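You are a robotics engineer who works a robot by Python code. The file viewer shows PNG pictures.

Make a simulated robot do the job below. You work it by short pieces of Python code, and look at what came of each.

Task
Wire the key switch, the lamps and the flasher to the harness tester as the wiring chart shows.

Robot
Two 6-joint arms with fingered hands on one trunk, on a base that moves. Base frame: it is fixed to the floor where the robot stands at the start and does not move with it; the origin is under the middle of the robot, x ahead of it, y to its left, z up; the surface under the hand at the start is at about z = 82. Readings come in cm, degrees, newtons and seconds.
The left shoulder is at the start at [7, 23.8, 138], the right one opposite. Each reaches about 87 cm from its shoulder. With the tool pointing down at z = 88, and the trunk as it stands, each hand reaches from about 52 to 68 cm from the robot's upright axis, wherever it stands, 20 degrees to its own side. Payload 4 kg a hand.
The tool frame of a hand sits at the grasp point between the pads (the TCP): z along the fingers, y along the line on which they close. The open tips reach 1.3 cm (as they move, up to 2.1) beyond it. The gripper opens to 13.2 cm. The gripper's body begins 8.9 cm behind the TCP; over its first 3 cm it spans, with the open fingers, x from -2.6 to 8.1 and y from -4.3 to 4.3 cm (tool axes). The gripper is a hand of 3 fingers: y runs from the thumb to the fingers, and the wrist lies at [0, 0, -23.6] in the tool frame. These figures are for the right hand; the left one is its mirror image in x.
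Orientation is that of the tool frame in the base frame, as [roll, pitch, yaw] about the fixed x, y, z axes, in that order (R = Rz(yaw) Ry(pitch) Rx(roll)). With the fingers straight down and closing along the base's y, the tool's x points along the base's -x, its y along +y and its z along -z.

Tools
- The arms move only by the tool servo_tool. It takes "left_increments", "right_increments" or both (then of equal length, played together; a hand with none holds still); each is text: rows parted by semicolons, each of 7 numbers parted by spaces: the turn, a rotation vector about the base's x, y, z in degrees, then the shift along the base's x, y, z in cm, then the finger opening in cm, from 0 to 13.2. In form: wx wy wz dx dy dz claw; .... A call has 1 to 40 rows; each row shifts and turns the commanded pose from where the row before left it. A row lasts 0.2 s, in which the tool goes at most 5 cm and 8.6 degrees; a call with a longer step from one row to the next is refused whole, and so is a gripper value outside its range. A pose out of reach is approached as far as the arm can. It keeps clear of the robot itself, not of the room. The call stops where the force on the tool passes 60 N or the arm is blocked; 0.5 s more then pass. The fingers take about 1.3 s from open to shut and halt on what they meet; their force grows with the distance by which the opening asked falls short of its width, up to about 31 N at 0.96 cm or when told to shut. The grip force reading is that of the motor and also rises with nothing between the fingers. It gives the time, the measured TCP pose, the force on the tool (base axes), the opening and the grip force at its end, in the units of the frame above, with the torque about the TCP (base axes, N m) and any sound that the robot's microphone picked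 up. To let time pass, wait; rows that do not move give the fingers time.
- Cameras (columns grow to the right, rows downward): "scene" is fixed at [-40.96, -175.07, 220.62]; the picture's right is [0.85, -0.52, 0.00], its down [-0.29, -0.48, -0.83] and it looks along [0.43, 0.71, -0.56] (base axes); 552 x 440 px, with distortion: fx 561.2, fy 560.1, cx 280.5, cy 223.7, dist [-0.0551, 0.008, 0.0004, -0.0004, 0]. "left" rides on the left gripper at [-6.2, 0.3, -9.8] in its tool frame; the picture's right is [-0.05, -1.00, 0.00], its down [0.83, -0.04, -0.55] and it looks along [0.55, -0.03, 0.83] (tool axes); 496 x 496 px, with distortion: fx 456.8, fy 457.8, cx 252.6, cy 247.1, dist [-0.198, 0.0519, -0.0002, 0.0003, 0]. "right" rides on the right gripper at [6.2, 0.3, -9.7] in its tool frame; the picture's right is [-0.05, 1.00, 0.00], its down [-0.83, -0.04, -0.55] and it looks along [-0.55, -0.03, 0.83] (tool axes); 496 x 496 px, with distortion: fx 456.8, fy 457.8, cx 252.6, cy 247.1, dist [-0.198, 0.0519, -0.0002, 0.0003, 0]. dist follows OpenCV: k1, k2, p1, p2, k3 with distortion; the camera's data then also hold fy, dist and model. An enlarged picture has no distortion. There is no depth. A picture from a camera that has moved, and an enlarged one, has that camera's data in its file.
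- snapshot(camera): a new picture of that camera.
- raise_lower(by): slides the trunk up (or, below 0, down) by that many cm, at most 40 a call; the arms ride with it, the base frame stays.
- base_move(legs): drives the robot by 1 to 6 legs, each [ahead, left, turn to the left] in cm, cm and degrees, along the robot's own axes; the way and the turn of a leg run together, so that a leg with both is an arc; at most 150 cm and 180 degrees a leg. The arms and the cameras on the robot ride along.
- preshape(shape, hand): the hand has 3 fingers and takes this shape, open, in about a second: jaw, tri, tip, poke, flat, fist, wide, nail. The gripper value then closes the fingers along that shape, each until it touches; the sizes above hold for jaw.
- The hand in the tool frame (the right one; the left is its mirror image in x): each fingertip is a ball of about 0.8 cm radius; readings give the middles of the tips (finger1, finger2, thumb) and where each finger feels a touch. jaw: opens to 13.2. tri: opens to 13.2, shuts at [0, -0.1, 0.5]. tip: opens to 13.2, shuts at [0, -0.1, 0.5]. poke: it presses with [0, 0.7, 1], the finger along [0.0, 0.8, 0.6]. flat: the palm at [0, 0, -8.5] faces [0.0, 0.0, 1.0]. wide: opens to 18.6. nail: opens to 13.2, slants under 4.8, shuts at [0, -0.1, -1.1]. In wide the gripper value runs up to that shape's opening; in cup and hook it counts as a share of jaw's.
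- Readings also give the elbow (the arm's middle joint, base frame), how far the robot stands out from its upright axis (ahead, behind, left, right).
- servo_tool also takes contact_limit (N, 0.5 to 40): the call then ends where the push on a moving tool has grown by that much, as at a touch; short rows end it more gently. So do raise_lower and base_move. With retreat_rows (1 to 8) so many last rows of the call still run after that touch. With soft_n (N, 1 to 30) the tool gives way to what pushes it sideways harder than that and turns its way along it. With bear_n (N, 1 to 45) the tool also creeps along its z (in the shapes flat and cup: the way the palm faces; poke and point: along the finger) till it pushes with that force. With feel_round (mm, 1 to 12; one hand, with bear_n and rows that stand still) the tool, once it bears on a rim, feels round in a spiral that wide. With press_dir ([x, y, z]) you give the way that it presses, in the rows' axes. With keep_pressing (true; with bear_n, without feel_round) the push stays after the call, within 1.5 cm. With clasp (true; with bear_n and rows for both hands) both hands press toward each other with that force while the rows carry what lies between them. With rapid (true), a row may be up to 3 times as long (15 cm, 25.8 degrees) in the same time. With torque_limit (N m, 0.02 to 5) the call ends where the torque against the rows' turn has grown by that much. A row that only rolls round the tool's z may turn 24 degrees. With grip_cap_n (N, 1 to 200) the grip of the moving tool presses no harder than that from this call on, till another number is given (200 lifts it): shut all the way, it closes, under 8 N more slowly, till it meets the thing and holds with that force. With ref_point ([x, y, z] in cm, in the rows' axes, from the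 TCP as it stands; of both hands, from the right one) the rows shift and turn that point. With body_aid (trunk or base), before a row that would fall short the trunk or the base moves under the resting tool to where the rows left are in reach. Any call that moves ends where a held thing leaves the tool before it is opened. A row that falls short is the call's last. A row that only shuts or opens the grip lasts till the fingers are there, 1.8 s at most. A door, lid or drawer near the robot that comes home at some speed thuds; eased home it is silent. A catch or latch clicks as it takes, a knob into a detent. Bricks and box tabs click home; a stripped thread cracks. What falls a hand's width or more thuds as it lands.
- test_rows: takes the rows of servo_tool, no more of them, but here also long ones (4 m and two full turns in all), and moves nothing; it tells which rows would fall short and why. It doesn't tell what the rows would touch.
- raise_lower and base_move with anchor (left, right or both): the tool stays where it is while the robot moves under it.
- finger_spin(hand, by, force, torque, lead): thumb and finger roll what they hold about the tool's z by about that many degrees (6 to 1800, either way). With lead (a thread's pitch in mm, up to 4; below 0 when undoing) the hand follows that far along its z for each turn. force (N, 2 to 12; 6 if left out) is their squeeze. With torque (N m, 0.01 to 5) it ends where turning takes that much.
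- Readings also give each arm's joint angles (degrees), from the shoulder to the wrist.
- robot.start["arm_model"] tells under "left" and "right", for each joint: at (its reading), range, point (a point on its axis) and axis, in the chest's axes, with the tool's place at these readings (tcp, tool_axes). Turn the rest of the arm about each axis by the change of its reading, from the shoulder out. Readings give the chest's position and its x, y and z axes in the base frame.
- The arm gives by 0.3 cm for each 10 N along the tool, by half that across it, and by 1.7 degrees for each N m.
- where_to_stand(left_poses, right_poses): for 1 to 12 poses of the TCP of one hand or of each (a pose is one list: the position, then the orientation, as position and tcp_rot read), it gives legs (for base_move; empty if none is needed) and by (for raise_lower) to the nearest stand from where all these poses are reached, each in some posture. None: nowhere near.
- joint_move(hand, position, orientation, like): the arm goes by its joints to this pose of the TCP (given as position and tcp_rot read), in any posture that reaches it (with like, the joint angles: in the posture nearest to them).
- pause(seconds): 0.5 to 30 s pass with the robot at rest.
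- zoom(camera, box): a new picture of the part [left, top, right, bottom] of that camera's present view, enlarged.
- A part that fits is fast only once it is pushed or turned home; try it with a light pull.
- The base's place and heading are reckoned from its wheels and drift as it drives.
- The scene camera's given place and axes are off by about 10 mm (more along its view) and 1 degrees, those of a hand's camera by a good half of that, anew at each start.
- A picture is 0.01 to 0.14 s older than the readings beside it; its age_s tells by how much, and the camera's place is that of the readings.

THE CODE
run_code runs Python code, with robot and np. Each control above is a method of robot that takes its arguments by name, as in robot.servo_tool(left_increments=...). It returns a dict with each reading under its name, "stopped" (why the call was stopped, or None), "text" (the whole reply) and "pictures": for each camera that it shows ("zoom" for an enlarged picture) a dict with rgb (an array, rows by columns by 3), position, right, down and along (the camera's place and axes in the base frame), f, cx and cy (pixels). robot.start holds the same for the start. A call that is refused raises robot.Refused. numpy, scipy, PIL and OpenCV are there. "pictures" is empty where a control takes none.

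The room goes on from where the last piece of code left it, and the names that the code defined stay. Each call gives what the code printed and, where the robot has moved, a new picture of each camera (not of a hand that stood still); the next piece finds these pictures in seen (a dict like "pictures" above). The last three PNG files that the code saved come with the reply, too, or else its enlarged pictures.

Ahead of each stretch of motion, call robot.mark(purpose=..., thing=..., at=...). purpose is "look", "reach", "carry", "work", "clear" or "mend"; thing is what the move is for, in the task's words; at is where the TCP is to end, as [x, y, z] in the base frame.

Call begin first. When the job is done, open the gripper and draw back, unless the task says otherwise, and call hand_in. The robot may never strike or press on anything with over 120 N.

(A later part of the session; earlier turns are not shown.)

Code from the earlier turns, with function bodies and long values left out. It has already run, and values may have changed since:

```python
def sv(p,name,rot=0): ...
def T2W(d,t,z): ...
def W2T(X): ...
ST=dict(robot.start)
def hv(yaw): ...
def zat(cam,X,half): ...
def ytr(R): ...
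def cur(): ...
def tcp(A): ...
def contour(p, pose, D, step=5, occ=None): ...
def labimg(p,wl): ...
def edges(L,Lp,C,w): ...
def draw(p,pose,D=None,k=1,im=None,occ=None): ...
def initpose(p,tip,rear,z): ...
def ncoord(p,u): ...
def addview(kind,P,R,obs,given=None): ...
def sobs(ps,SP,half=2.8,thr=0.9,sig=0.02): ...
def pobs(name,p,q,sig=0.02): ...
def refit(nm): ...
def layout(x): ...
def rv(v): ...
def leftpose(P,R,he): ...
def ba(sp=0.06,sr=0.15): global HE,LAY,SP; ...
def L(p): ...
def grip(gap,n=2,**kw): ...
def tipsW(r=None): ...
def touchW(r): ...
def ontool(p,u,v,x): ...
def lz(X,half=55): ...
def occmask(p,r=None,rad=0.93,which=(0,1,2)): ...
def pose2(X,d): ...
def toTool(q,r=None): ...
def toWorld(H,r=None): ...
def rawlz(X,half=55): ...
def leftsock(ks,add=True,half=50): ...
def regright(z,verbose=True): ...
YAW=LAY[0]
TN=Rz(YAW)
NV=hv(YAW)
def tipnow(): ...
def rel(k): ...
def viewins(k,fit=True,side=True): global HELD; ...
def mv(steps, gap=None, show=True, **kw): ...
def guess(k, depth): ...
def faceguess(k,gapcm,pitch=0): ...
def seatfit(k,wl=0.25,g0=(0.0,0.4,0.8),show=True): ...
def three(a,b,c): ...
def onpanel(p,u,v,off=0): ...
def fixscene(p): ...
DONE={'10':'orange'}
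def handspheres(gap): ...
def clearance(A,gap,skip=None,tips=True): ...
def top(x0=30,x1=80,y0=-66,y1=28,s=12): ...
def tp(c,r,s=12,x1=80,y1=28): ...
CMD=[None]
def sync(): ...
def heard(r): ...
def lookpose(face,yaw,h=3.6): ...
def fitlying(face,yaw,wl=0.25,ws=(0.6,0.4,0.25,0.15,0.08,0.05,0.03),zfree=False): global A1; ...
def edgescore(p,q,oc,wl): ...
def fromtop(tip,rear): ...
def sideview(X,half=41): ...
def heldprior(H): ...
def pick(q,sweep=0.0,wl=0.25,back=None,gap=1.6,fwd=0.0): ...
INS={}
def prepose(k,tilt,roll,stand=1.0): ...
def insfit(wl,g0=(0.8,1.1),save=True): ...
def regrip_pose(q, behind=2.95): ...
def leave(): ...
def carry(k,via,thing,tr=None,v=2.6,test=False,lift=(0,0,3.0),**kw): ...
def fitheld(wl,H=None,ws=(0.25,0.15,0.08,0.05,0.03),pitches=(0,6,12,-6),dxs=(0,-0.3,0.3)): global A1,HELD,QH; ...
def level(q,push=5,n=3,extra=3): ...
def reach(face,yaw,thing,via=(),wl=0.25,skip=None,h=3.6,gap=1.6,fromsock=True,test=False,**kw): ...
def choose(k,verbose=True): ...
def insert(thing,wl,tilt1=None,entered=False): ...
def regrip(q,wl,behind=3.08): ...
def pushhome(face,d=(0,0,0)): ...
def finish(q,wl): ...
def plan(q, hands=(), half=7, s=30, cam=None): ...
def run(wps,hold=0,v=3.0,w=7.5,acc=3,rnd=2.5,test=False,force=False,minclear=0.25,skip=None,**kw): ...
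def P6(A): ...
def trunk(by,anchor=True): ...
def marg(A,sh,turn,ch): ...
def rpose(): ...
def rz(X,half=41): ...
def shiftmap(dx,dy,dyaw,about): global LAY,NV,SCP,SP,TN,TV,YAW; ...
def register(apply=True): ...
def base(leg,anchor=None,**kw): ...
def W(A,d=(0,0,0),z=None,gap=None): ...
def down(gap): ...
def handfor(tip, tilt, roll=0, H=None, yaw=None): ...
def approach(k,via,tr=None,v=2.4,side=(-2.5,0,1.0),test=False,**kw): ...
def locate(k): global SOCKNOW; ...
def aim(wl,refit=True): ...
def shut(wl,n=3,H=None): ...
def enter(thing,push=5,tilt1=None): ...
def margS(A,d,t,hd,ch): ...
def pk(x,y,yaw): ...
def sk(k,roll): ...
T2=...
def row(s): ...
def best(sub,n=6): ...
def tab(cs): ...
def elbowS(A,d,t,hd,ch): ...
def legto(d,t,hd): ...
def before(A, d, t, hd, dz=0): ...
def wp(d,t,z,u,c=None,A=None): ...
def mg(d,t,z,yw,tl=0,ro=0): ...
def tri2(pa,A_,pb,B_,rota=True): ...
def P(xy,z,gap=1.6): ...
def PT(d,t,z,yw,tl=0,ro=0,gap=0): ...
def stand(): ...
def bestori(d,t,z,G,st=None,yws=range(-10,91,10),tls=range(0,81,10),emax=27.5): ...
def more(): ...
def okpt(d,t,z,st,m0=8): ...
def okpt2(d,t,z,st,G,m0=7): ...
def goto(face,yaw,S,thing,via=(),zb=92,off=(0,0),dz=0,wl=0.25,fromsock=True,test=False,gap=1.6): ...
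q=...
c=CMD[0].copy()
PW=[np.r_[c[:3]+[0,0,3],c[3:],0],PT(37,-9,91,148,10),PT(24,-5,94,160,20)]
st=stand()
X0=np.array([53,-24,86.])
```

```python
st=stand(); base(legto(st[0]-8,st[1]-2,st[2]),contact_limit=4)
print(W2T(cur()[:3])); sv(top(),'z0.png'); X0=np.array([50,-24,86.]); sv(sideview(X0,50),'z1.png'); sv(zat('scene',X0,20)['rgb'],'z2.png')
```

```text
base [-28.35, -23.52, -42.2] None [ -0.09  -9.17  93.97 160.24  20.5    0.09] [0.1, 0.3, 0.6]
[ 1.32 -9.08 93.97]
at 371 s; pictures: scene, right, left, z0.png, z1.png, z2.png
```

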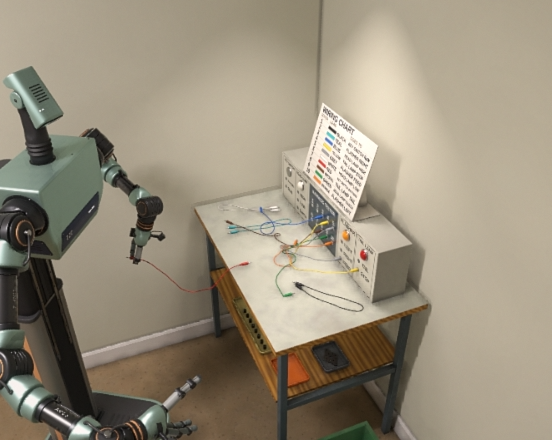

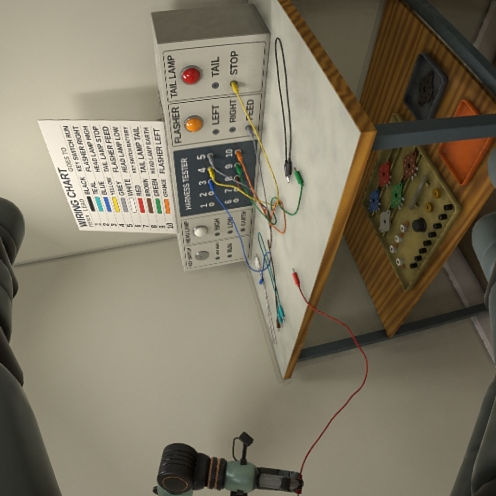

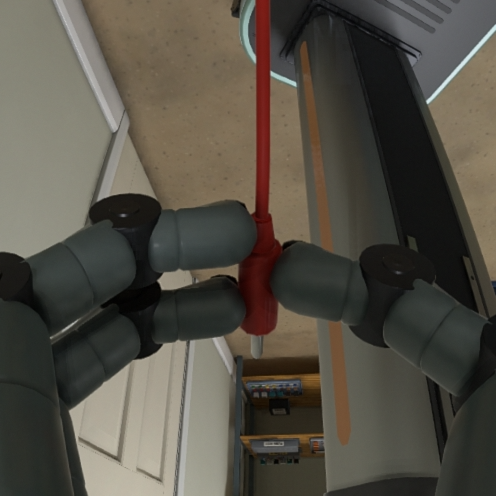

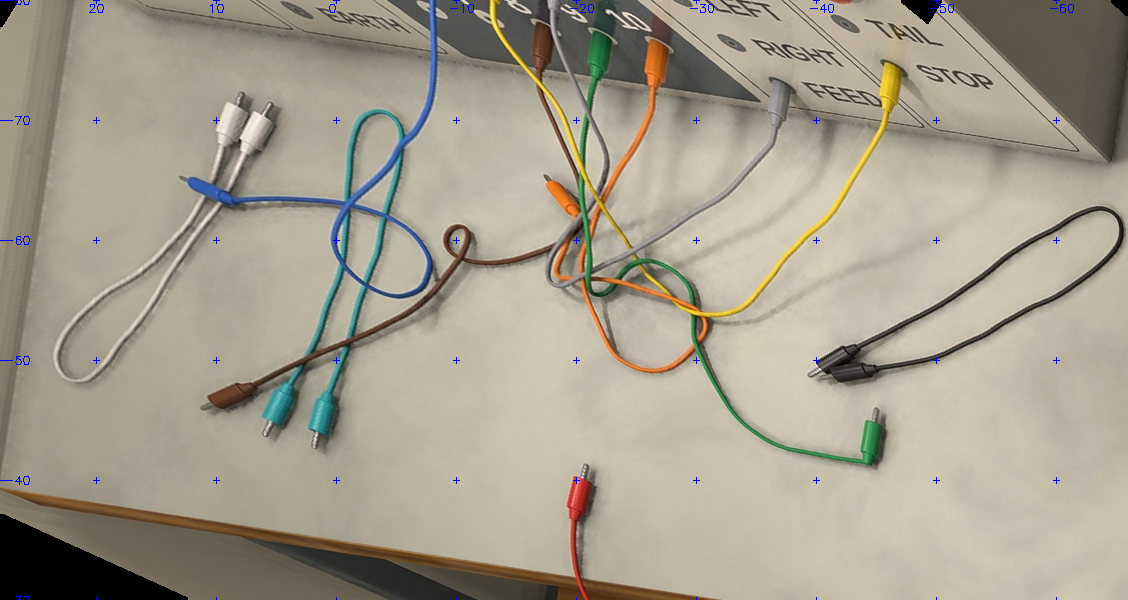

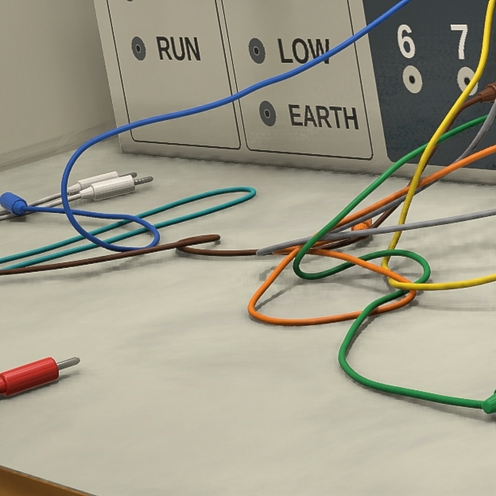

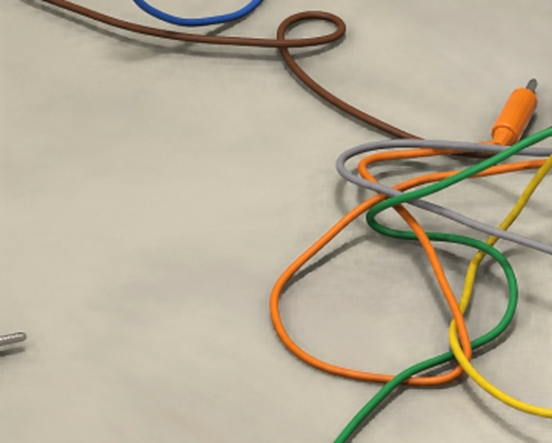

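```python
def pkx(tip,rear):
    f,y=fromtop(tip,rear); return pk(*(f[:2]-1.75*hv(y)[:2]),y)
T2['orange2']=pkx((545,174),(578,215)); T2['teal1']=pkx((316,447),(329,390)); T2['teal2']=pkx((266,435),(290,380)); T2['brown1']=pkx((200,408),(257,386)); T2['brown2']=T2['brown1']
T2['red']=pkx((586,464),(575,520)); T2['green']=pkx((876,407),(868,463)); T2['white1']=pkx((241,92),(222,146)); T2['white2']=pkx((272,102),(245,154))
print({k:T2[k][0].round(1) for k in ('orange2','teal1','teal2','brown1','red','green','white1','white2')})
keys=list(T2); RES=[]
for hd in (-42,-37,-33,-30,-27,-24):
    rel_=np.radians(abs(hd-YAW)); ext=23.5*(np.cos(rel_)+np.sin(rel_))
    for d in (-2,-1,0,1,2,3):
        if d+ext>32.3 or d+ext<29.5: continue
        for t in (-30,-27,-24,-21,-18,-15):
            for ch in (133,135.5,138,141):
                RES.append(((d,t,hd,ch),row((d,t,hd,ch))))
best(['7','2','teal1','teal2','RIGHT','LEFT','orange2'],10)
tab([s for s,m in sorted(RES,key=lambda a:-a[1][[keys.index(k) for k in ['7','2','teal1','teal2','RIGHT','LEFT','orange2']]].min())[:5]])
```

```text
{'orange2': array([ 63.2, -19.3,  82.8,  38.8,   0. ,   0. ]), 'teal1': array([ 45.9,   1. ,  82.8, 167.2,   0. ,   0. ]), 'teal2': array([ 46.8,   4.5,  82.8, 156.4,   0. ,   0. ]), 'brown1': array([ 47.2,   8.2,  82.8, 111.1,   0. ,   0. ]), 'red': array([ 38.2, -20.2,  82.8, -11.1,   0. ,   0. ]), 'green': array([ 43. , -44.6,  82.8,  -8.1,   0. ,   0. ]), 'white1': array([ 69.3,   9. ,  82.8, -19.4,   0. ,   0. ]), 'white2': array([ 68.6,   6.8,  82.8, -27.4,   0. ,   0. ])}
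['7', '2', 'teal1', 'teal2', 'RIGHT', 'LEFT', 'orange2']
   (2, -27, -27, 141) 10.8 fails ['green', 'black', 'white1', 'white2', 'blue1', 'RUN', 'BATTERY', 'TAIL']
   (1, -21, -33, 141) 10.7 fails ['green', 'black', 'white1', 'white2', 'RUN', 'TAIL']
   (1, -30, -27, 141) 10.6 fails ['green', 'black', 'white1', 'white2', 'blue1', 'EARTH', 'RUN', 'BATTERY', '6', 'TAIL']
   (1, -24, -30, 141) 10.4 fails ['green', 'black', 'white1', 'white2', 'RUN', 'BATTERY', 'TAIL']
   (2, -30, -24, 141) 10.3 fails ['green', 'black', 'white1', 'white2', 'blue1', 'EARTH', 'RUN', 'BATTERY', '6', 'TAIL']
   (1, -30, -24, 138) 9.9 fails ['green', 'black', 'white1', 'white2', 'blue1', 'EARTH', 'RUN', 'BATTERY', 'TAIL']
   (3, -30, -24, 141) 9.6 fails ['green', 'black', 'white1', 'white2', 'blue1', 'EARTH', 'RUN', 'BATTERY', 'TAIL']
   (0, -27, -30, 141) 9.0 fails ['green', 'black', 'white1', 'white2', 'blue1', 'EARTH', 'RUN', 'BATTERY', 'TAIL']
   (1, -27, -27, 141) 8.8 fails ['green', 'black', 'white1', 'white2', 'blue1', 'EARTH', 'RUN', 'BATTERY', 'TAIL']
   (2, -30, -27, 141) 8.2 fails ['green', 'black', 'white1', 'white2', 'blue1', 'EARTH', 'RUN', 'BATTERY', 'TAIL']
                         green  black brown1 brown2  teal1  teal2 white1 white2    red  blue1 orange  EARTH    LOW   HIGH    RUN BATTER      1      3      6      8  RIGHT   LEFT   TAIL      7      2
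(2, -27, -27, 141)         -19     -7      7      7     20     13    -99    -99     16    -99     24      2     23     34    -99    -99     37     35     17     25     14     11    -99     23     36
(1, -21, -33, 141)         -16     -5      0      0     20     11    -99    -99     15     22     26     23     35     32     -5     20     38     36     28     31     11     13    -99     31     37
(1, -30, -27, 141)         -14     -2      6      6     16     11    -99    -99     17    -99     19    -99      7     23    -99    -99     33     36    -99     17     18     16    -99     12     37
(1, -24, -30, 141)         -17     -5      5      5     20     13    -99    -99     16      8     23     11     27     34    -99     -6     37     36     20     26     10     12    -99     25     37
(2, -30, -24, 141)         -19     -7     12     12     22     16    -99    -99     16    -99     18    -99      9     24    -99    -99     33     36     -3     17     14     10    -99     13     36
at 371 s; pictures: none, as the robot has not moved
```

```python
SM=(1,-24,-30); tr=choose('7'); A7=prepose('7',*tr)
robot.mark(purpose='carry',thing='red lead, first plug, to tester socket 7',at=list(tcp(A7).round(1)))
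print(legto(*SM)); base(legto(*SM)); register(); print(stand(),W2T(cur()[:3]))
X0=np.array([63,-12,88.]); a=rz(X0,62); b=zat('scene',X0,30)
sv(top(),'z0.png'); sv(np.rot90(a['rgb'],-1),'z1.png'); sv(b['rgb'],'z2.png')
```

```text
7 (17, -24, {'panel': 0.67, 'lamp': 5.83, 'plug': 0.32})
[21.0, 14.9, 12.2]
base [-3.07, -22.69, -29.6] None [ 21.73  -2.67  93.77 172.81  20.5    0.28] [-0.4, 0.1, 0.0]
register ['TAIL', 'LEFT', 'RIGHT', '1', '7'] shift d,t [-0.08  0.76] yaw 0.34 cam [-0.   -0.01  0.02 -0.02 -0.01 -0.02]
(np.float64(0.3110029386887736), np.float64(-22.89463424412207), -29.6, 141.07) [21.89  0.56 93.77]
at 377 s; pictures: scene, right, left, z0.png, z1.png, z2.png
```

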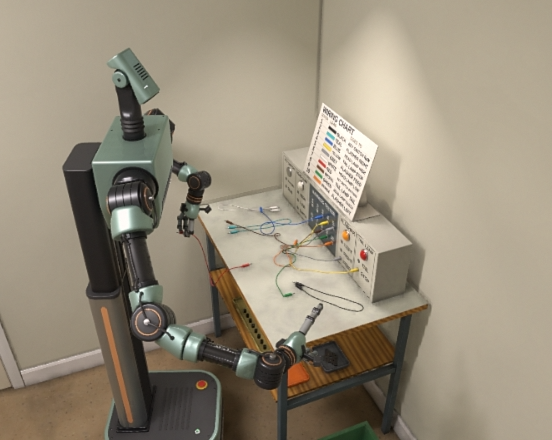

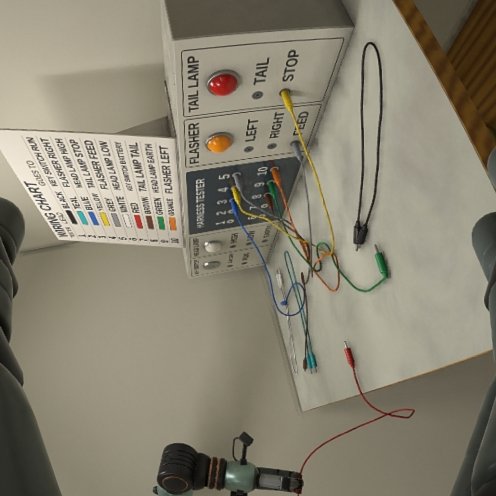

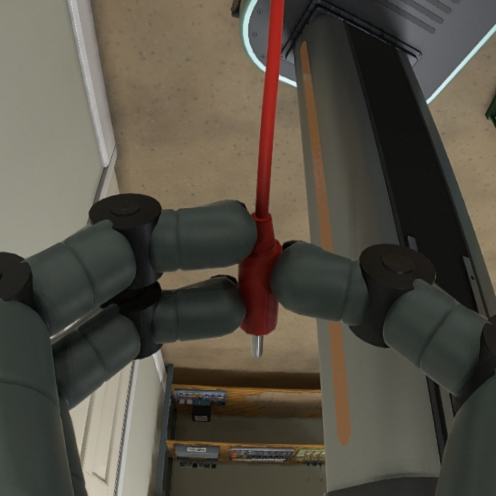

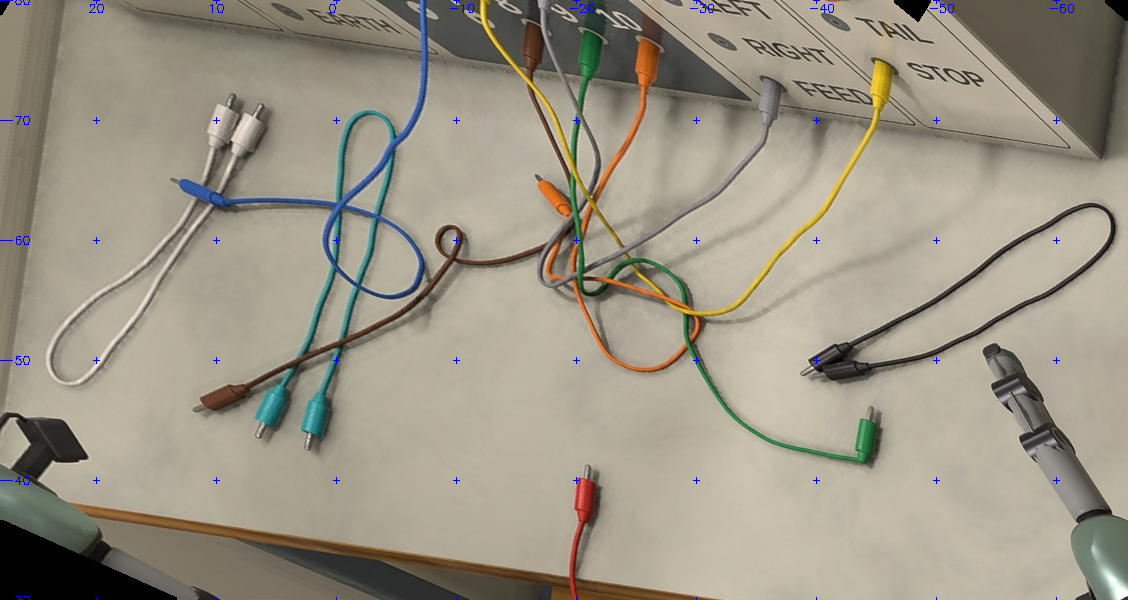

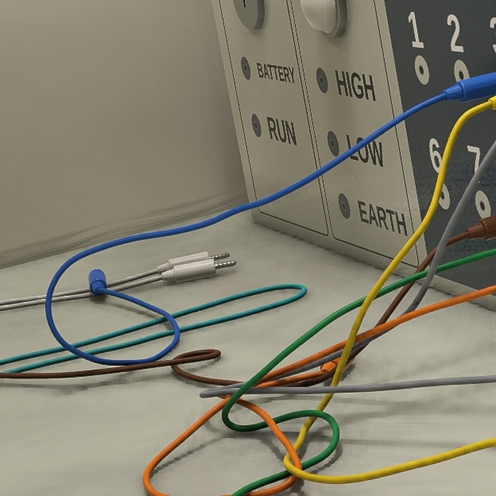

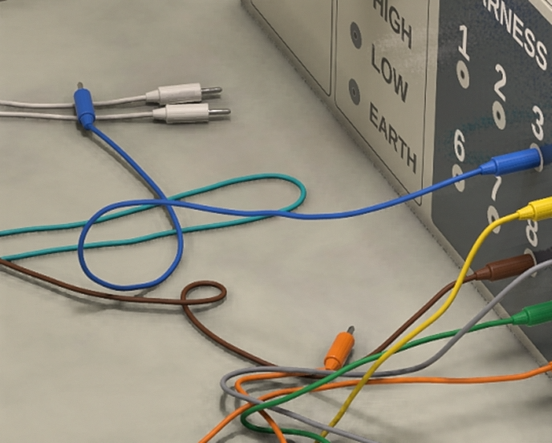

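```python
R_=tri2(a,[(448,94),(400,118),(350,152),(300,183),(250,205),(200,222),(150,234),(100,246),(62,270),(48,310)],b,[(482,170),(440,185),(400,200),(350,213),(300,216),(240,212),(180,204),(130,203),(95,220)])
print(np.c_[R_[:,:3]@TN,R_[:,3]]); print(W2T(SP['3']),W2T(SP['7']))
```

```text
[[ 72.23 -12.12  95.08   0.04]
 [ 69.86 -11.82  94.53   0.05]
 [ 67.87 -11.02  93.57   0.01]
 [ 65.6   -9.49  92.36   0.03]
 [ 63.57  -7.36  91.35   0.  ]
 [ 61.21  -4.49  90.44   0.  ]
 [ 58.75  -1.72  89.9    0.03]
 [ 56.49   0.17  89.38   0.05]
 [ 54.66   0.92  88.23   0.04]]
[ 75.53 -12.09  95.09] [75.53 -7.49 88.09]
at 377 s; pictures: none, as the robot has not moved
```

```python
A=prepose('7',*tr); A[2]-=0.3; INS.update(k='7',tilt=tr[0],roll=tr[1]); print(A,W2T(A[:3]))
PL=[PT(38,-1,95,130,10),PT(54,-1,97,55,5),PT(65.5,1,95.5,0,14,-12),np.r_[A[:3]+T2W(-2.4,4.5,2.2),A[3:],0],np.r_[A[:3]+T2W(-1.6,1.2,0.4),A[3:],0],np.r_[A,0]]
Q=run(PL,v=2.4,acc=4,test=True)
run(PL,v=2.4,acc=4,hold=1,grip_cap_n=9)
print(aim(0.25))
```

```text
[ 69.51 -18.3   87.23  -8.74  17.   -24.  ] [71.45 -7.84 87.23]
rows 35 margin (4.2, (10, array([ -15.,   30.,  121.,   26., -111.,   69.]))) {'panel': 2.04, 'lamp': 6.21, 'plug': 0.86} every row is in reach
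t 386.9 36 rows err [-0.18 -0.14  0.04  0.06 -0.04  0.35] F [0.4, 0.0, -0.1] gap 0.48 stop None [] []
held [ 1.81 -0.15 -1.04] yaw/pitch in hand [4.02 3.72] scores [(0.77, 4), (0.76, 4), (0.75, 4), (0.72, 3)]
sockets ['7', '6'] 0.93 off model [0.01 0.34 0.  ] tip rel [-1.16 -0.32 -0.05] plug yaw/pitch 12.2 17.1 gap 0.48
True
at 388 s; pictures: scene, left, z0.png
```

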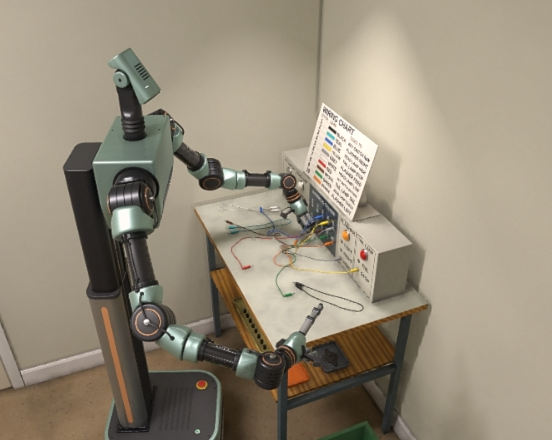

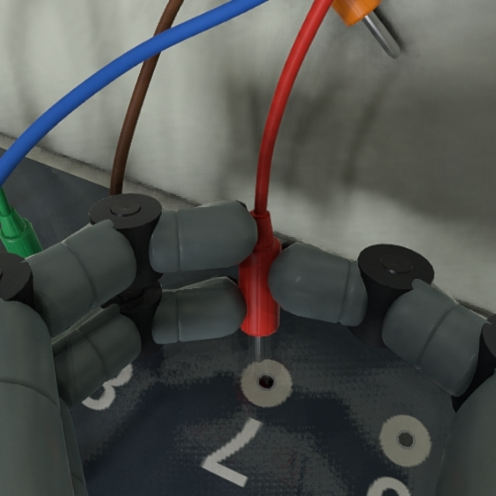

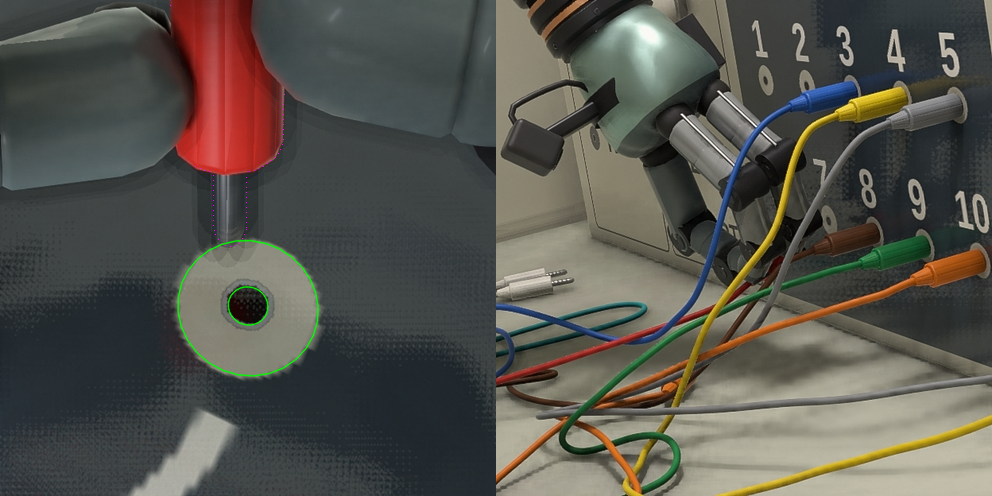

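```python
print(insert('red plug into tester socket 7',0.25))
```

```text
mouth F [-2.45  0.14 -1.4 ] t 391.5 moved [-0.09  0.36  0.91] ytr [-12.65  19.47 -24.21] F [-4.95 -0.74 -2.1 ] gap 0.36 gf 7.3 stop None []
face rel [-1.21  0.01 -0.08] yaw/pitch 1.2 3.1 score 0.89
t 395.0 moved [0.31 0.12 0.23] ytr [-12.41  19.36 -24.23] F [-4.06  0.1  -1.3 ] gap 0.25 gf 7.3 stop None []
face rel [-0.69  0.04 -0.06] yaw/pitch 1.2 3.0 score 0.73
face rel [-0.84 -0.02 -0.11] yaw/pitch 0.7 1.8 score 0.92
todo [-0.   -0.05 -0.15]
thumb rel [-3.91  1.14 -0.3 ] -> [-3.3   0.92 -0.2 ] F [-21.3    1.78  -0.3 ] ['heard: snap']
True
at 399 s; pictures: scene, left, z0.png
```

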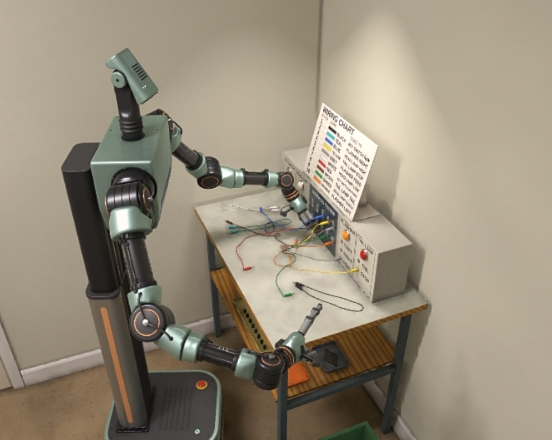

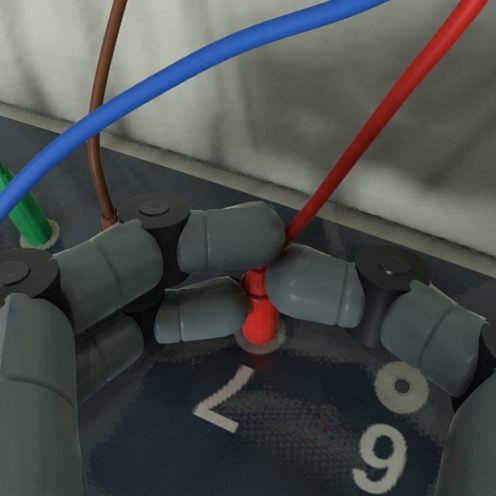

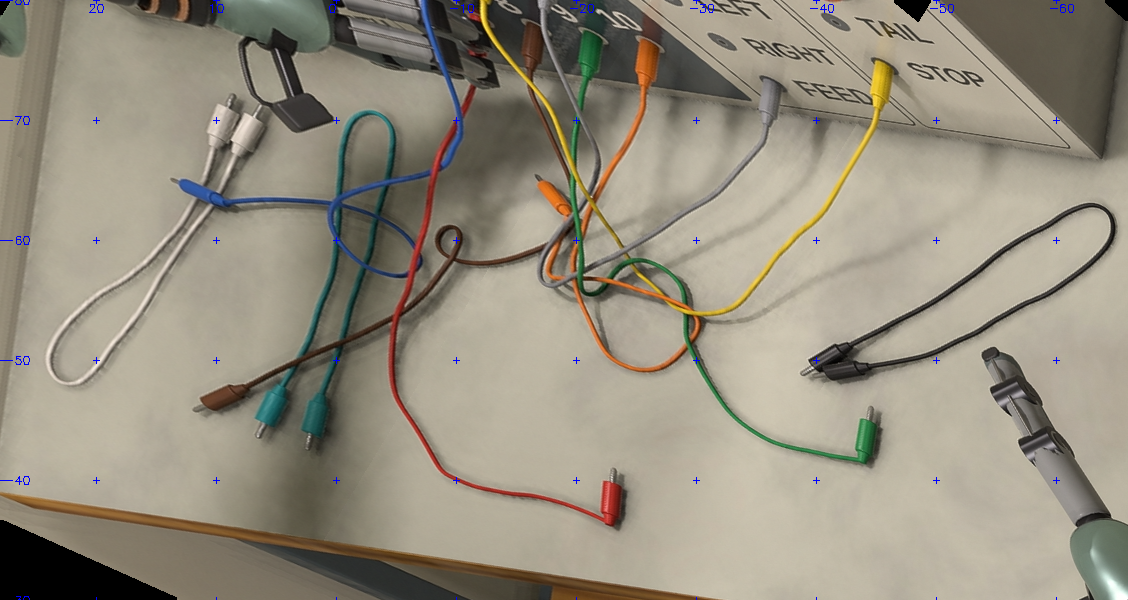

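```python
face,yaw=fromtop((309,449),(321,390)); print(face,yaw); INS['colour']='teal'
via=[(64,-1,97,0.12),(52,5,95,0.6)]
Q=reach(face,yaw,'t',via=via,test=True)
q=reach(face,yaw,'teal lead, first plug',via=via,wl=0.25)
```

```text
[44.09  1.94 82.54] 168.5034369824142
rows 31 margin (19.0, (18, array([ -7.,  40., 106.,  30., -96.,  47.]))) {'panel': 0.92, 'lamp': 6.65, 'plug': 1.0} every row is in reach
t 405.8 32 rows err [ 0.16 -0.17  0.09 -0.4   0.5  -0.1 ] F [-0.2, 1.0, 0.1] gap 1.53 stop None [] []
lying [ 43.89   2.09  82.54 165.77   0.  ] score 0.96 free fit [ 44.1    2.05  82.84 165.87  -1.65] 0.99
at 406 s; pictures: scene, left, z0.png
```

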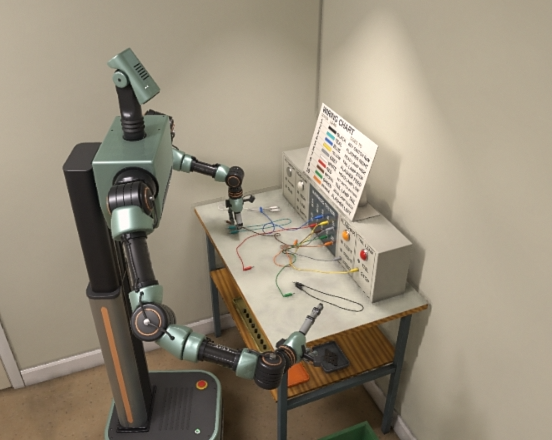

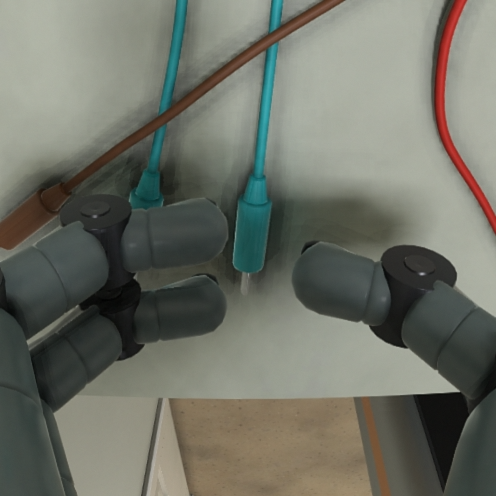

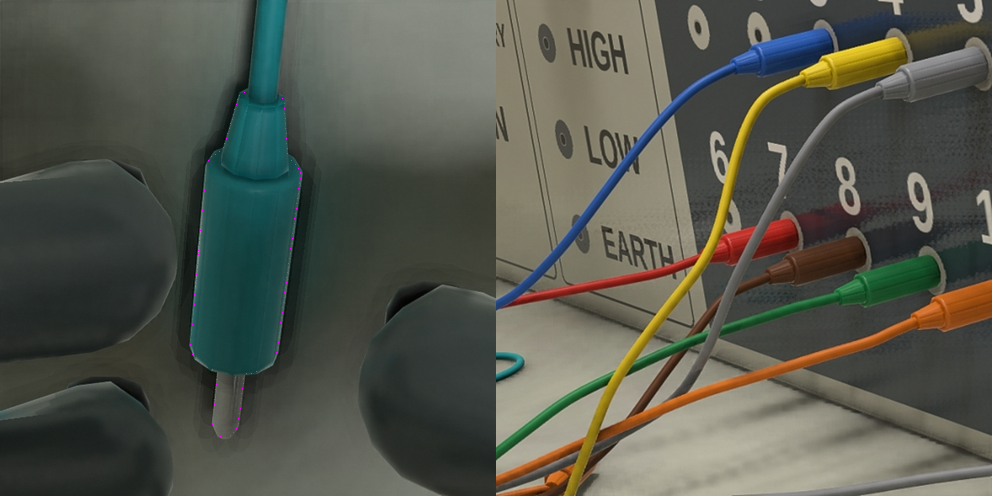

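```python
print(pick(q,1.5,0.25)); st=stand()
for p in [(38,0,90,150),(38,-10,93,120),(42,-18,95,80),(52,-24,97,40),(44,-22,95,60),(62,-27,96,10)]:
    print(p,[round(margS(PT(*p,tl),*st)) for tl in (0,10,20)])
```

```text
t 407.9 9 rows err [ 0.02  0.09 -0.02  0.03  0.2   0.  ] F [-0.4, 0.1, -0.2] gap 1.53 stop None [] []
down: tips z [82.83 82.85 82.96] touch [[-1.13, 1.62, -0.39], [1.13, 1.46, -0.28], [0.0, -1.72, -0.23]] F [-0.5, 1.0, 2.5]
shut: gap 0.69 gf 4.9 [[-1.17, 1.12, -1.08], [1.19, 1.08, -1.08], [-0.02, -1.16, -1.26]]
held [ 1.63 -0.18 -1.1 ] yaw/pitch in hand [ 6.02 -0.55] scores [(0.98, -1), (0.98, 0), (0.98, 0), (0.78, -1)]
True
(38, 0, 90, 150) [24, 14, 2]
(38, -10, 93, 120) [9, 0, -6]
(42, -18, 95, 80) [2, -10, -19]
(52, -24, 97, 40) [3, -7, -17]
(44, -22, 95, 60) [-6, -18, -28]
(62, -27, 96, 10) [10, 4, -2]
at 410 s; pictures: scene, left, z0.png
```

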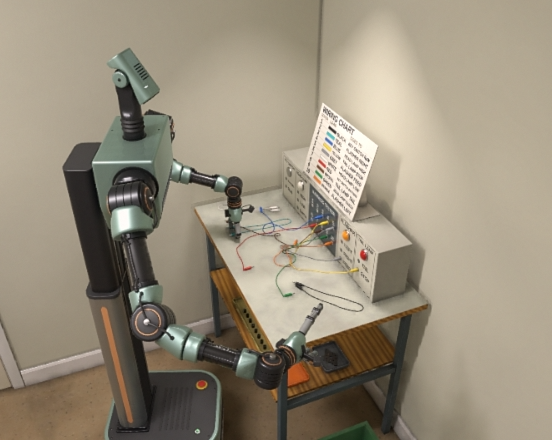

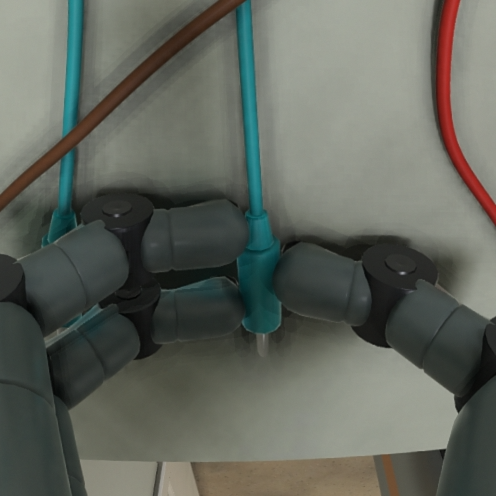

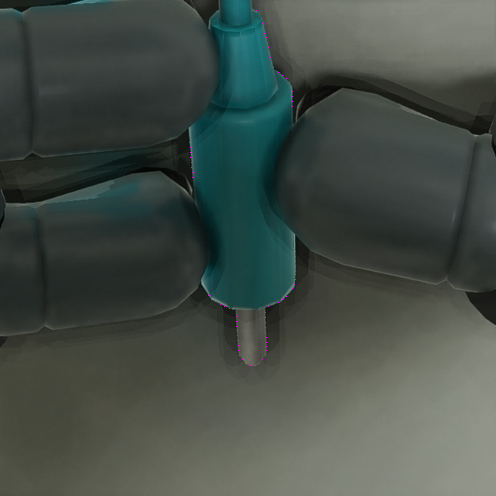

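```python
c=CMD[0].copy(); tr=choose('RIGHT'); A=prepose('RIGHT',*tr)
PL=[np.r_[c[:3]+T2W(-0.5,0,2.5),c[3:],0],PT(34,0,90,150,0),PT(39,-12,93,112,-8),PT(49,-21,96,58,-10)]
Q=run(PL,v=2.4,acc=4,test=True)
robot.mark(purpose='carry',thing='teal lead, first plug, to flasher RIGHT',at=list(tcp(A).round(1)))
run(PL,v=2.4,acc=4,grip_cap_n=9); sv(top(),'z0.png')
```

```text
RIGHT (13, -6, {'panel': 0.64, 'lamp': 0.64, 'plug': 1.3})
rows 24 margin (4.0, (23, array([   8.,   -2.,  102.,    9., -111.,    1.]))) {'panel': 20.33, 'lamp': 20.83, 'plug': 9.0} every row is in reach
t 415.6 24 rows err [ 0.   -0.16 -0.24  0.15  0.2   0.3 ] F [0.5, 0.2, 0.8] gap 0.5 stop None [] []
at 418 s; pictures: scene, left, z0.png
```

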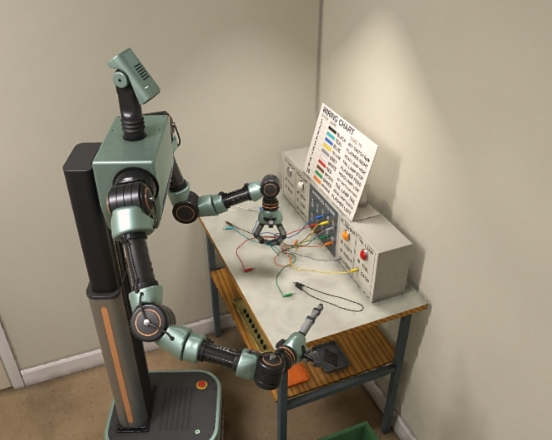

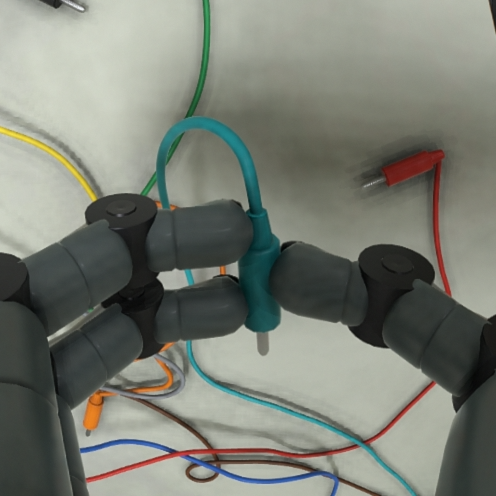

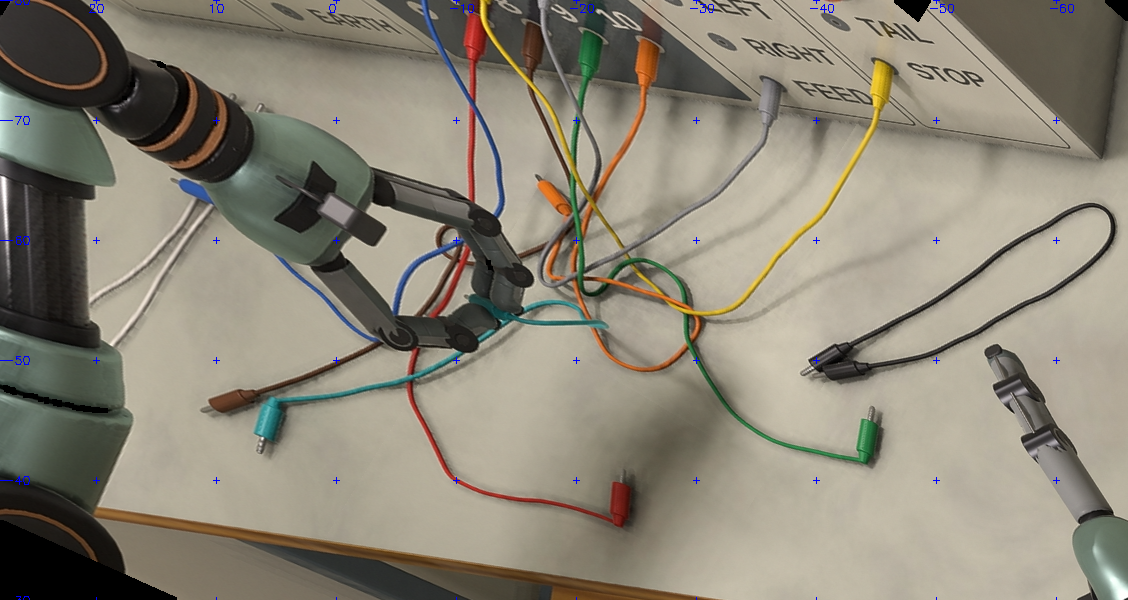

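```python
approach('RIGHT',[(61,-27,95,0.7)],tr=tr,side=(-2.5,0,1.0),grip_cap_n=9)
print(aim(0.25))
```

```text
t 422.3 18 rows err [ 0.02 -0.03 -0.44  0.08 -0.03  0.25] F [0.3, 0.5, -0.8] gap 0.49 stop None [] []
held [ 1.64 -0.17 -1.03] yaw/pitch in hand [ 5.55 -1.39] scores [(0.93, -1), (0.93, 0), (0.92, -1), (0.92, -1)]
sockets ['RIGHT'] 0.91 off model [-0.    0.37 -0.04] tip rel [-0.95 -0.42 -0.54] plug yaw/pitch 1.0 10.9 gap 0.49
True
at 426 s; pictures: scene, left, z0.png
```

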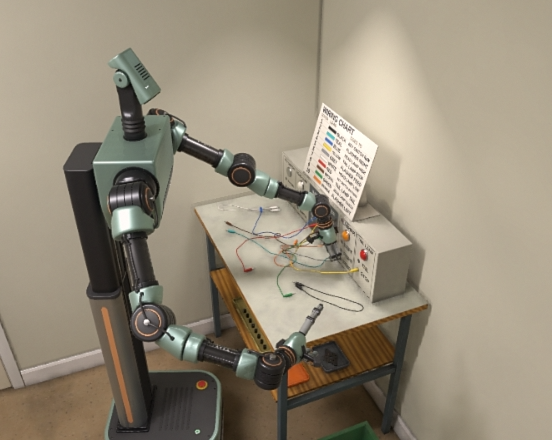

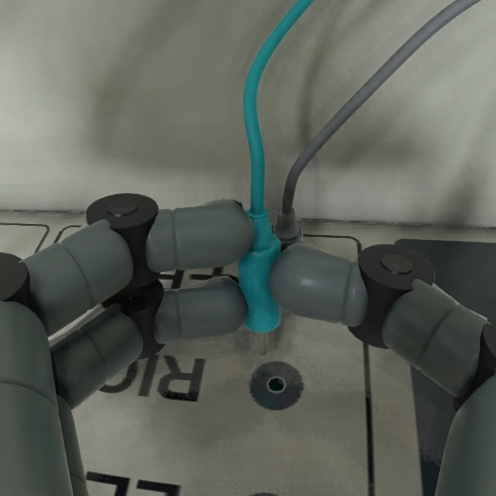

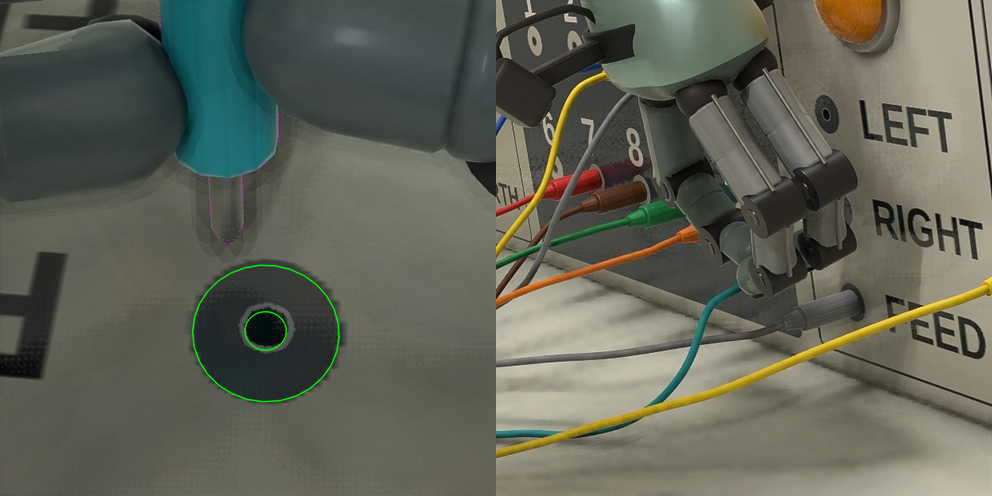

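```python
SOCKNOW=SOCKNOW+T2W(0,0.02,-0.05)
print(insert('teal plug into flasher RIGHT',0.25))
```

```text
mouth F [ 0.23 -0.17 -0.7 ] t 429.6 moved [0.59 0.18 0.54] ytr [-14.28  15.79  -5.97] F [-3.9   1.04 -0.1 ] gap 0.44 gf 6.6 stop None []
face rel [-1.07 -0.01  0.  ] yaw/pitch -1.1 2.2 score 0.88
t 433.6 moved [0.3  0.02 0.11] ytr [-14.31  15.79  -6.06] F [-6.24  1.19  0.8 ] gap 0.46 gf 7.7 stop None []
face rel [-0.7  -0.01  0.05] yaw/pitch -1.2 2.7 score 0.78
face rel [-0.73 -0.05  0.11] yaw/pitch -0.5 2.4 score 0.91
todo [ 0.28 -0.02 -0.26]
thumb rel [-4.01  0.99  0.23] -> [-3.87  0.85 -0.2 ] F [-7.63  0.99  2.6 ] []
False
at 443 s; pictures: scene, left, z0.png, z1.png
```

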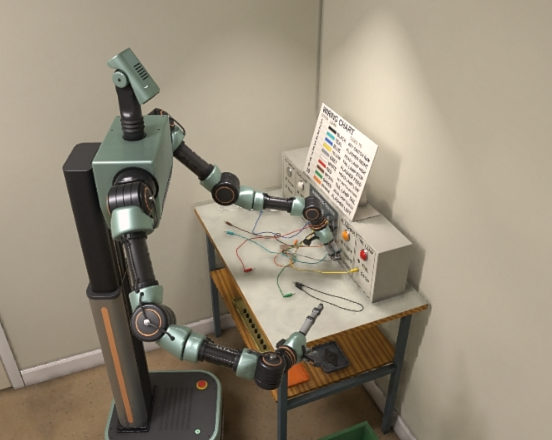

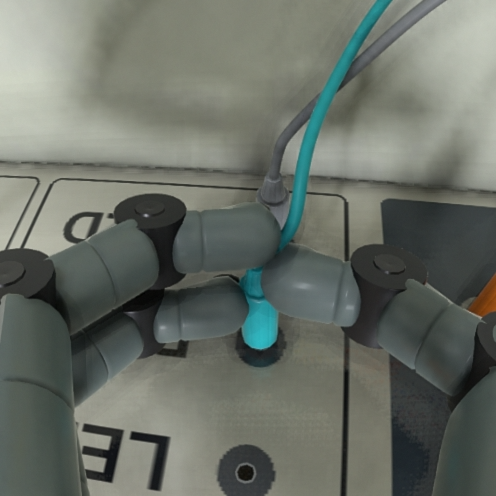

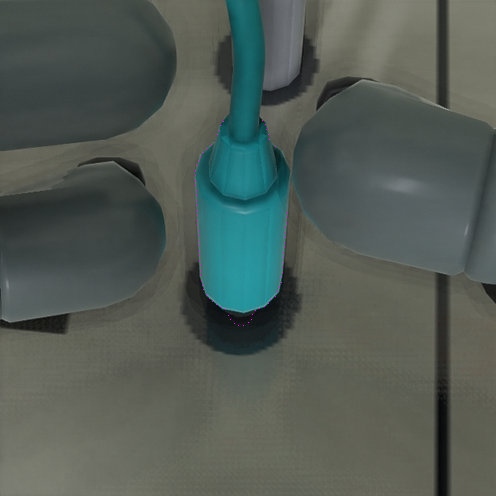

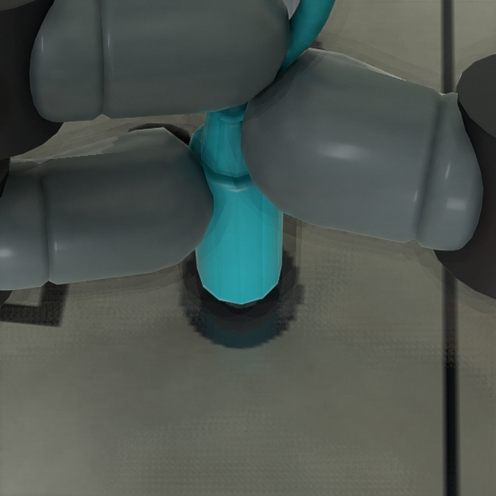

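```python
print(ST['text'][:900]); print(ST['stopped']); q,s,im=insfit(0.25,(0.5,0.75,1.0)); sv(np.hstack([im,sideview(SP['RIGHT']-1.5*NV,41)]),'z0.png')
```

```text
clock: 443.0
left_position: [67.07, -38.86, 88.22]
left_tcp_rot: [174.2, -22.1, -10.5]
left_force: [-7.4, 2.1, 2.6]
left_torque: [-0.03, -0.06, 0.04]
left_finger_gap: 0.05
left_gripper_force: 6.8
left_shape: nail
left_fingertips: [[-1.24, 0.27, -1.19], [1.2, 1.02, -1.04], [-0.01, -0.97, -1.27]]
left_touch: [-, [1.08, 0.46, -0.64], [0.38, -0.26, -0.48]]
left_joint angles: [38.4, -3.8, 0.0, 42.8, -5.8, -58.5, -68.6]
left_elbow: [33.01, -18.5, 117.77]
right_position: [26.75, -84.15, 107.01]
right_tcp_rot: [-104.0, 0.0, -64.2]
right_force: [0.8, 0.6, 0.6]
right_torque: [0.01, 0.0, -0.03]
right_finger_gap: 13.2
right_gripper_force: 0.0
right_shape: jaw
right_fingertips: [[1.18, 7.43, 0.49], [-1.23, 7.41, 0.48], [-0.01, -7.42, 0.33]]
right_joint angles: [9.9, 44.9, 0.0, 65.5, -57.8, 71.1, -93.5]
right_elbow: [-13.82, -70.16, 119.33]
left joints allow a turn about the tool's z of: [100.0, -240.
stopped in row 9 (left hand): the force on the tool changed by as much as was asked; the commanded pose now lies on the row's line, as far along as the tool got
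face rel [-0.8  -0.09  0.02] yaw/pitch 1.0 -0.3 score 0.82
at 443 s; pictures: z0.png
```

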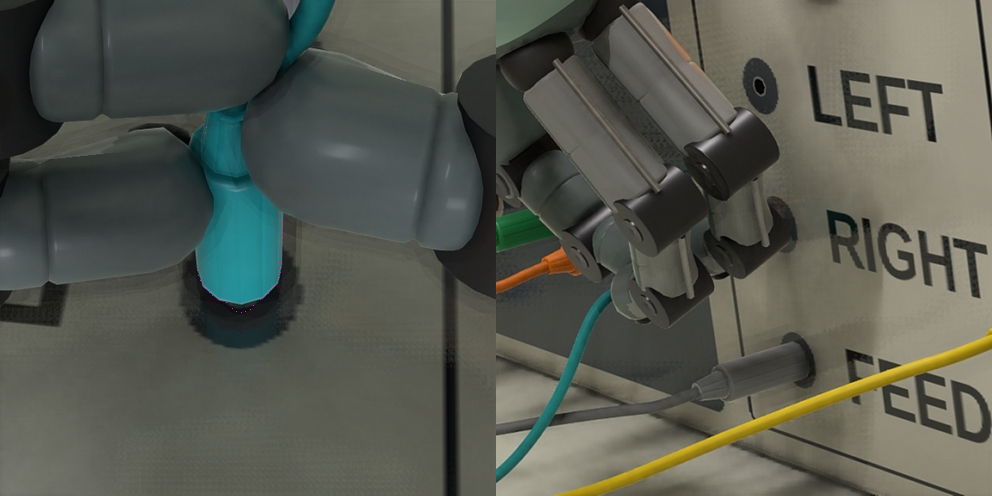

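```python
r=mv([(0.25,0.01,0.03)]*3+[(0.25,0,0.01)]*3+[(0,0,0)],contact_limit=25); h=heard(r); print(h, W2T(tipsW()[2]-SOCKNOW))
if any('snap' in x for x in h): DONE['RIGHT']='teal'; sv(top(),'z1.png')
q,s,im=insfit(0.25,(0.1,0.4,0.75)); sv(np.hstack([im,sideview(SP['RIGHT']-1.5*NV,41)]),'z0.png')
```

```text
t 445.1 moved [ 0.17  0.   -0.21] ytr [-12.76  21.59  -5.21] F [-12.44   2.09   9.4 ] gap 0.19 gf 7.2 stop stopped in row 7 (left hand): the force on the tool changed by as much as was asked; the commanded pose now lies on the row's line, as far along as the tool got []
[] [-3.73  0.78 -0.29]
face rel [-0.68 -0.02  0.05] yaw/pitch 1.9 1.3 score 0.8
at 445 s; pictures: scene, z0.png
```

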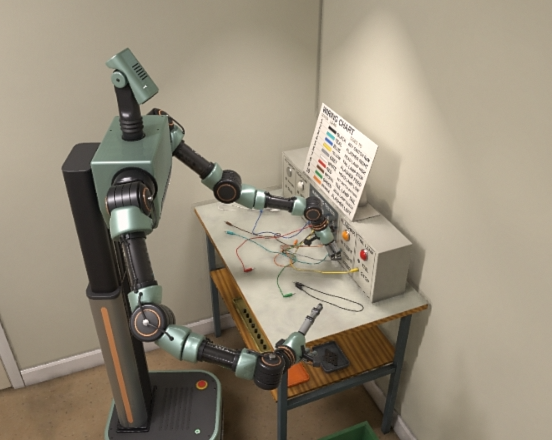

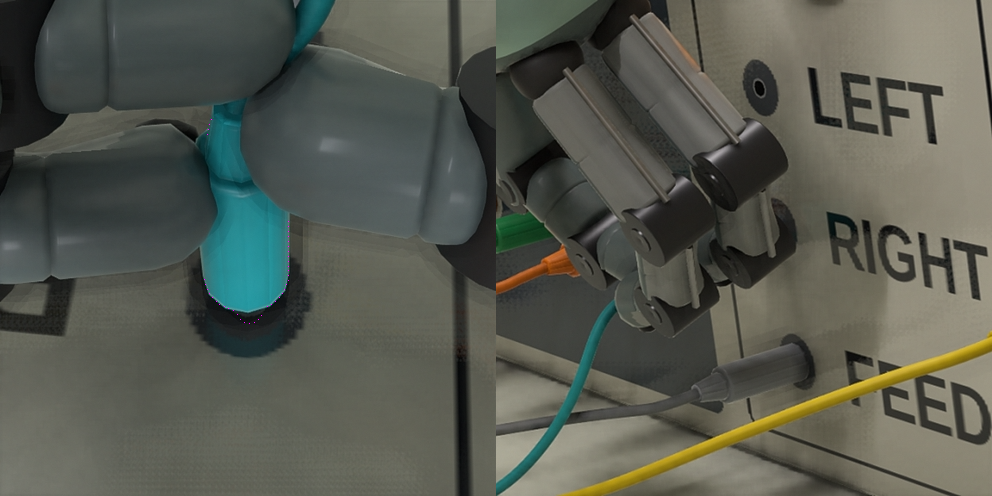

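```python
r=mv([(0,0.04,0.22),(0,0.04,0.22),(0,0,0),(0,0,0)]); h=heard(r); print(h,W2T(ST['left_mean force']),W2T(tipsW()[2]-SOCKNOW))
```

```text
t 445.9 moved [-0.18 -0.04  0.14] ytr [-12.74  21.09  -5.04] F [-11.37  -0.38   4.7 ] gap 0.08 gf 7.0 stop None []
[] [-12.2    0.18   3.29] [-3.9   0.73 -0.14]
at 446 s; pictures: scene
```

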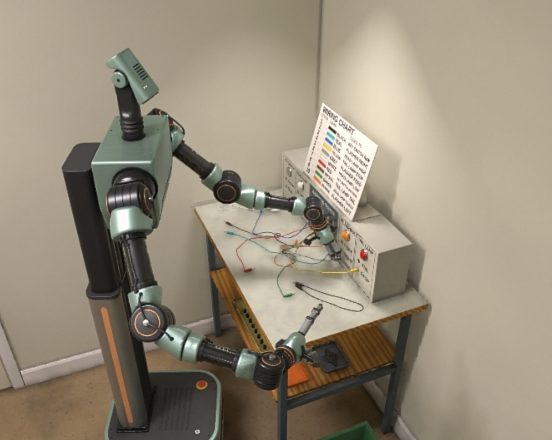

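```python
r=mv([(0.25,0.02,0.16)]*2+[(0.25,0.02,0.1)]*2+[(0.25,0,0.03)]*3+[(0,0,0)],contact_limit=22); h=heard(r); print(h, W2T(tipsW()[2]-SOCKNOW))
if any('snap' in x for x in h): DONE['RIGHT']='teal'; sv(top(),'z1.png')
q,s,im=insfit(0.25,(0.1,0.4,0.75)); sv(np.hstack([im,sideview(SP['RIGHT']-1.5*NV,41)]),'z0.png')
```

```text
t 448.0 moved [ 0.31  0.01 -0.07] ytr [-12.94  19.97  -4.79] F [-10.74   0.82   7.6 ] gap 0.16 gf 7.0 stop stopped in row 8 (left hand): the force on the tool changed by as much as was asked; the commanded pose now lies on the row's line, as far along as the tool got []
[] [-3.58  0.74 -0.21]
face rel [-0.57 -0.06  0.08] yaw/pitch 1.8 0.3 score 0.85
at 448 s; pictures: scene, z0.png
```

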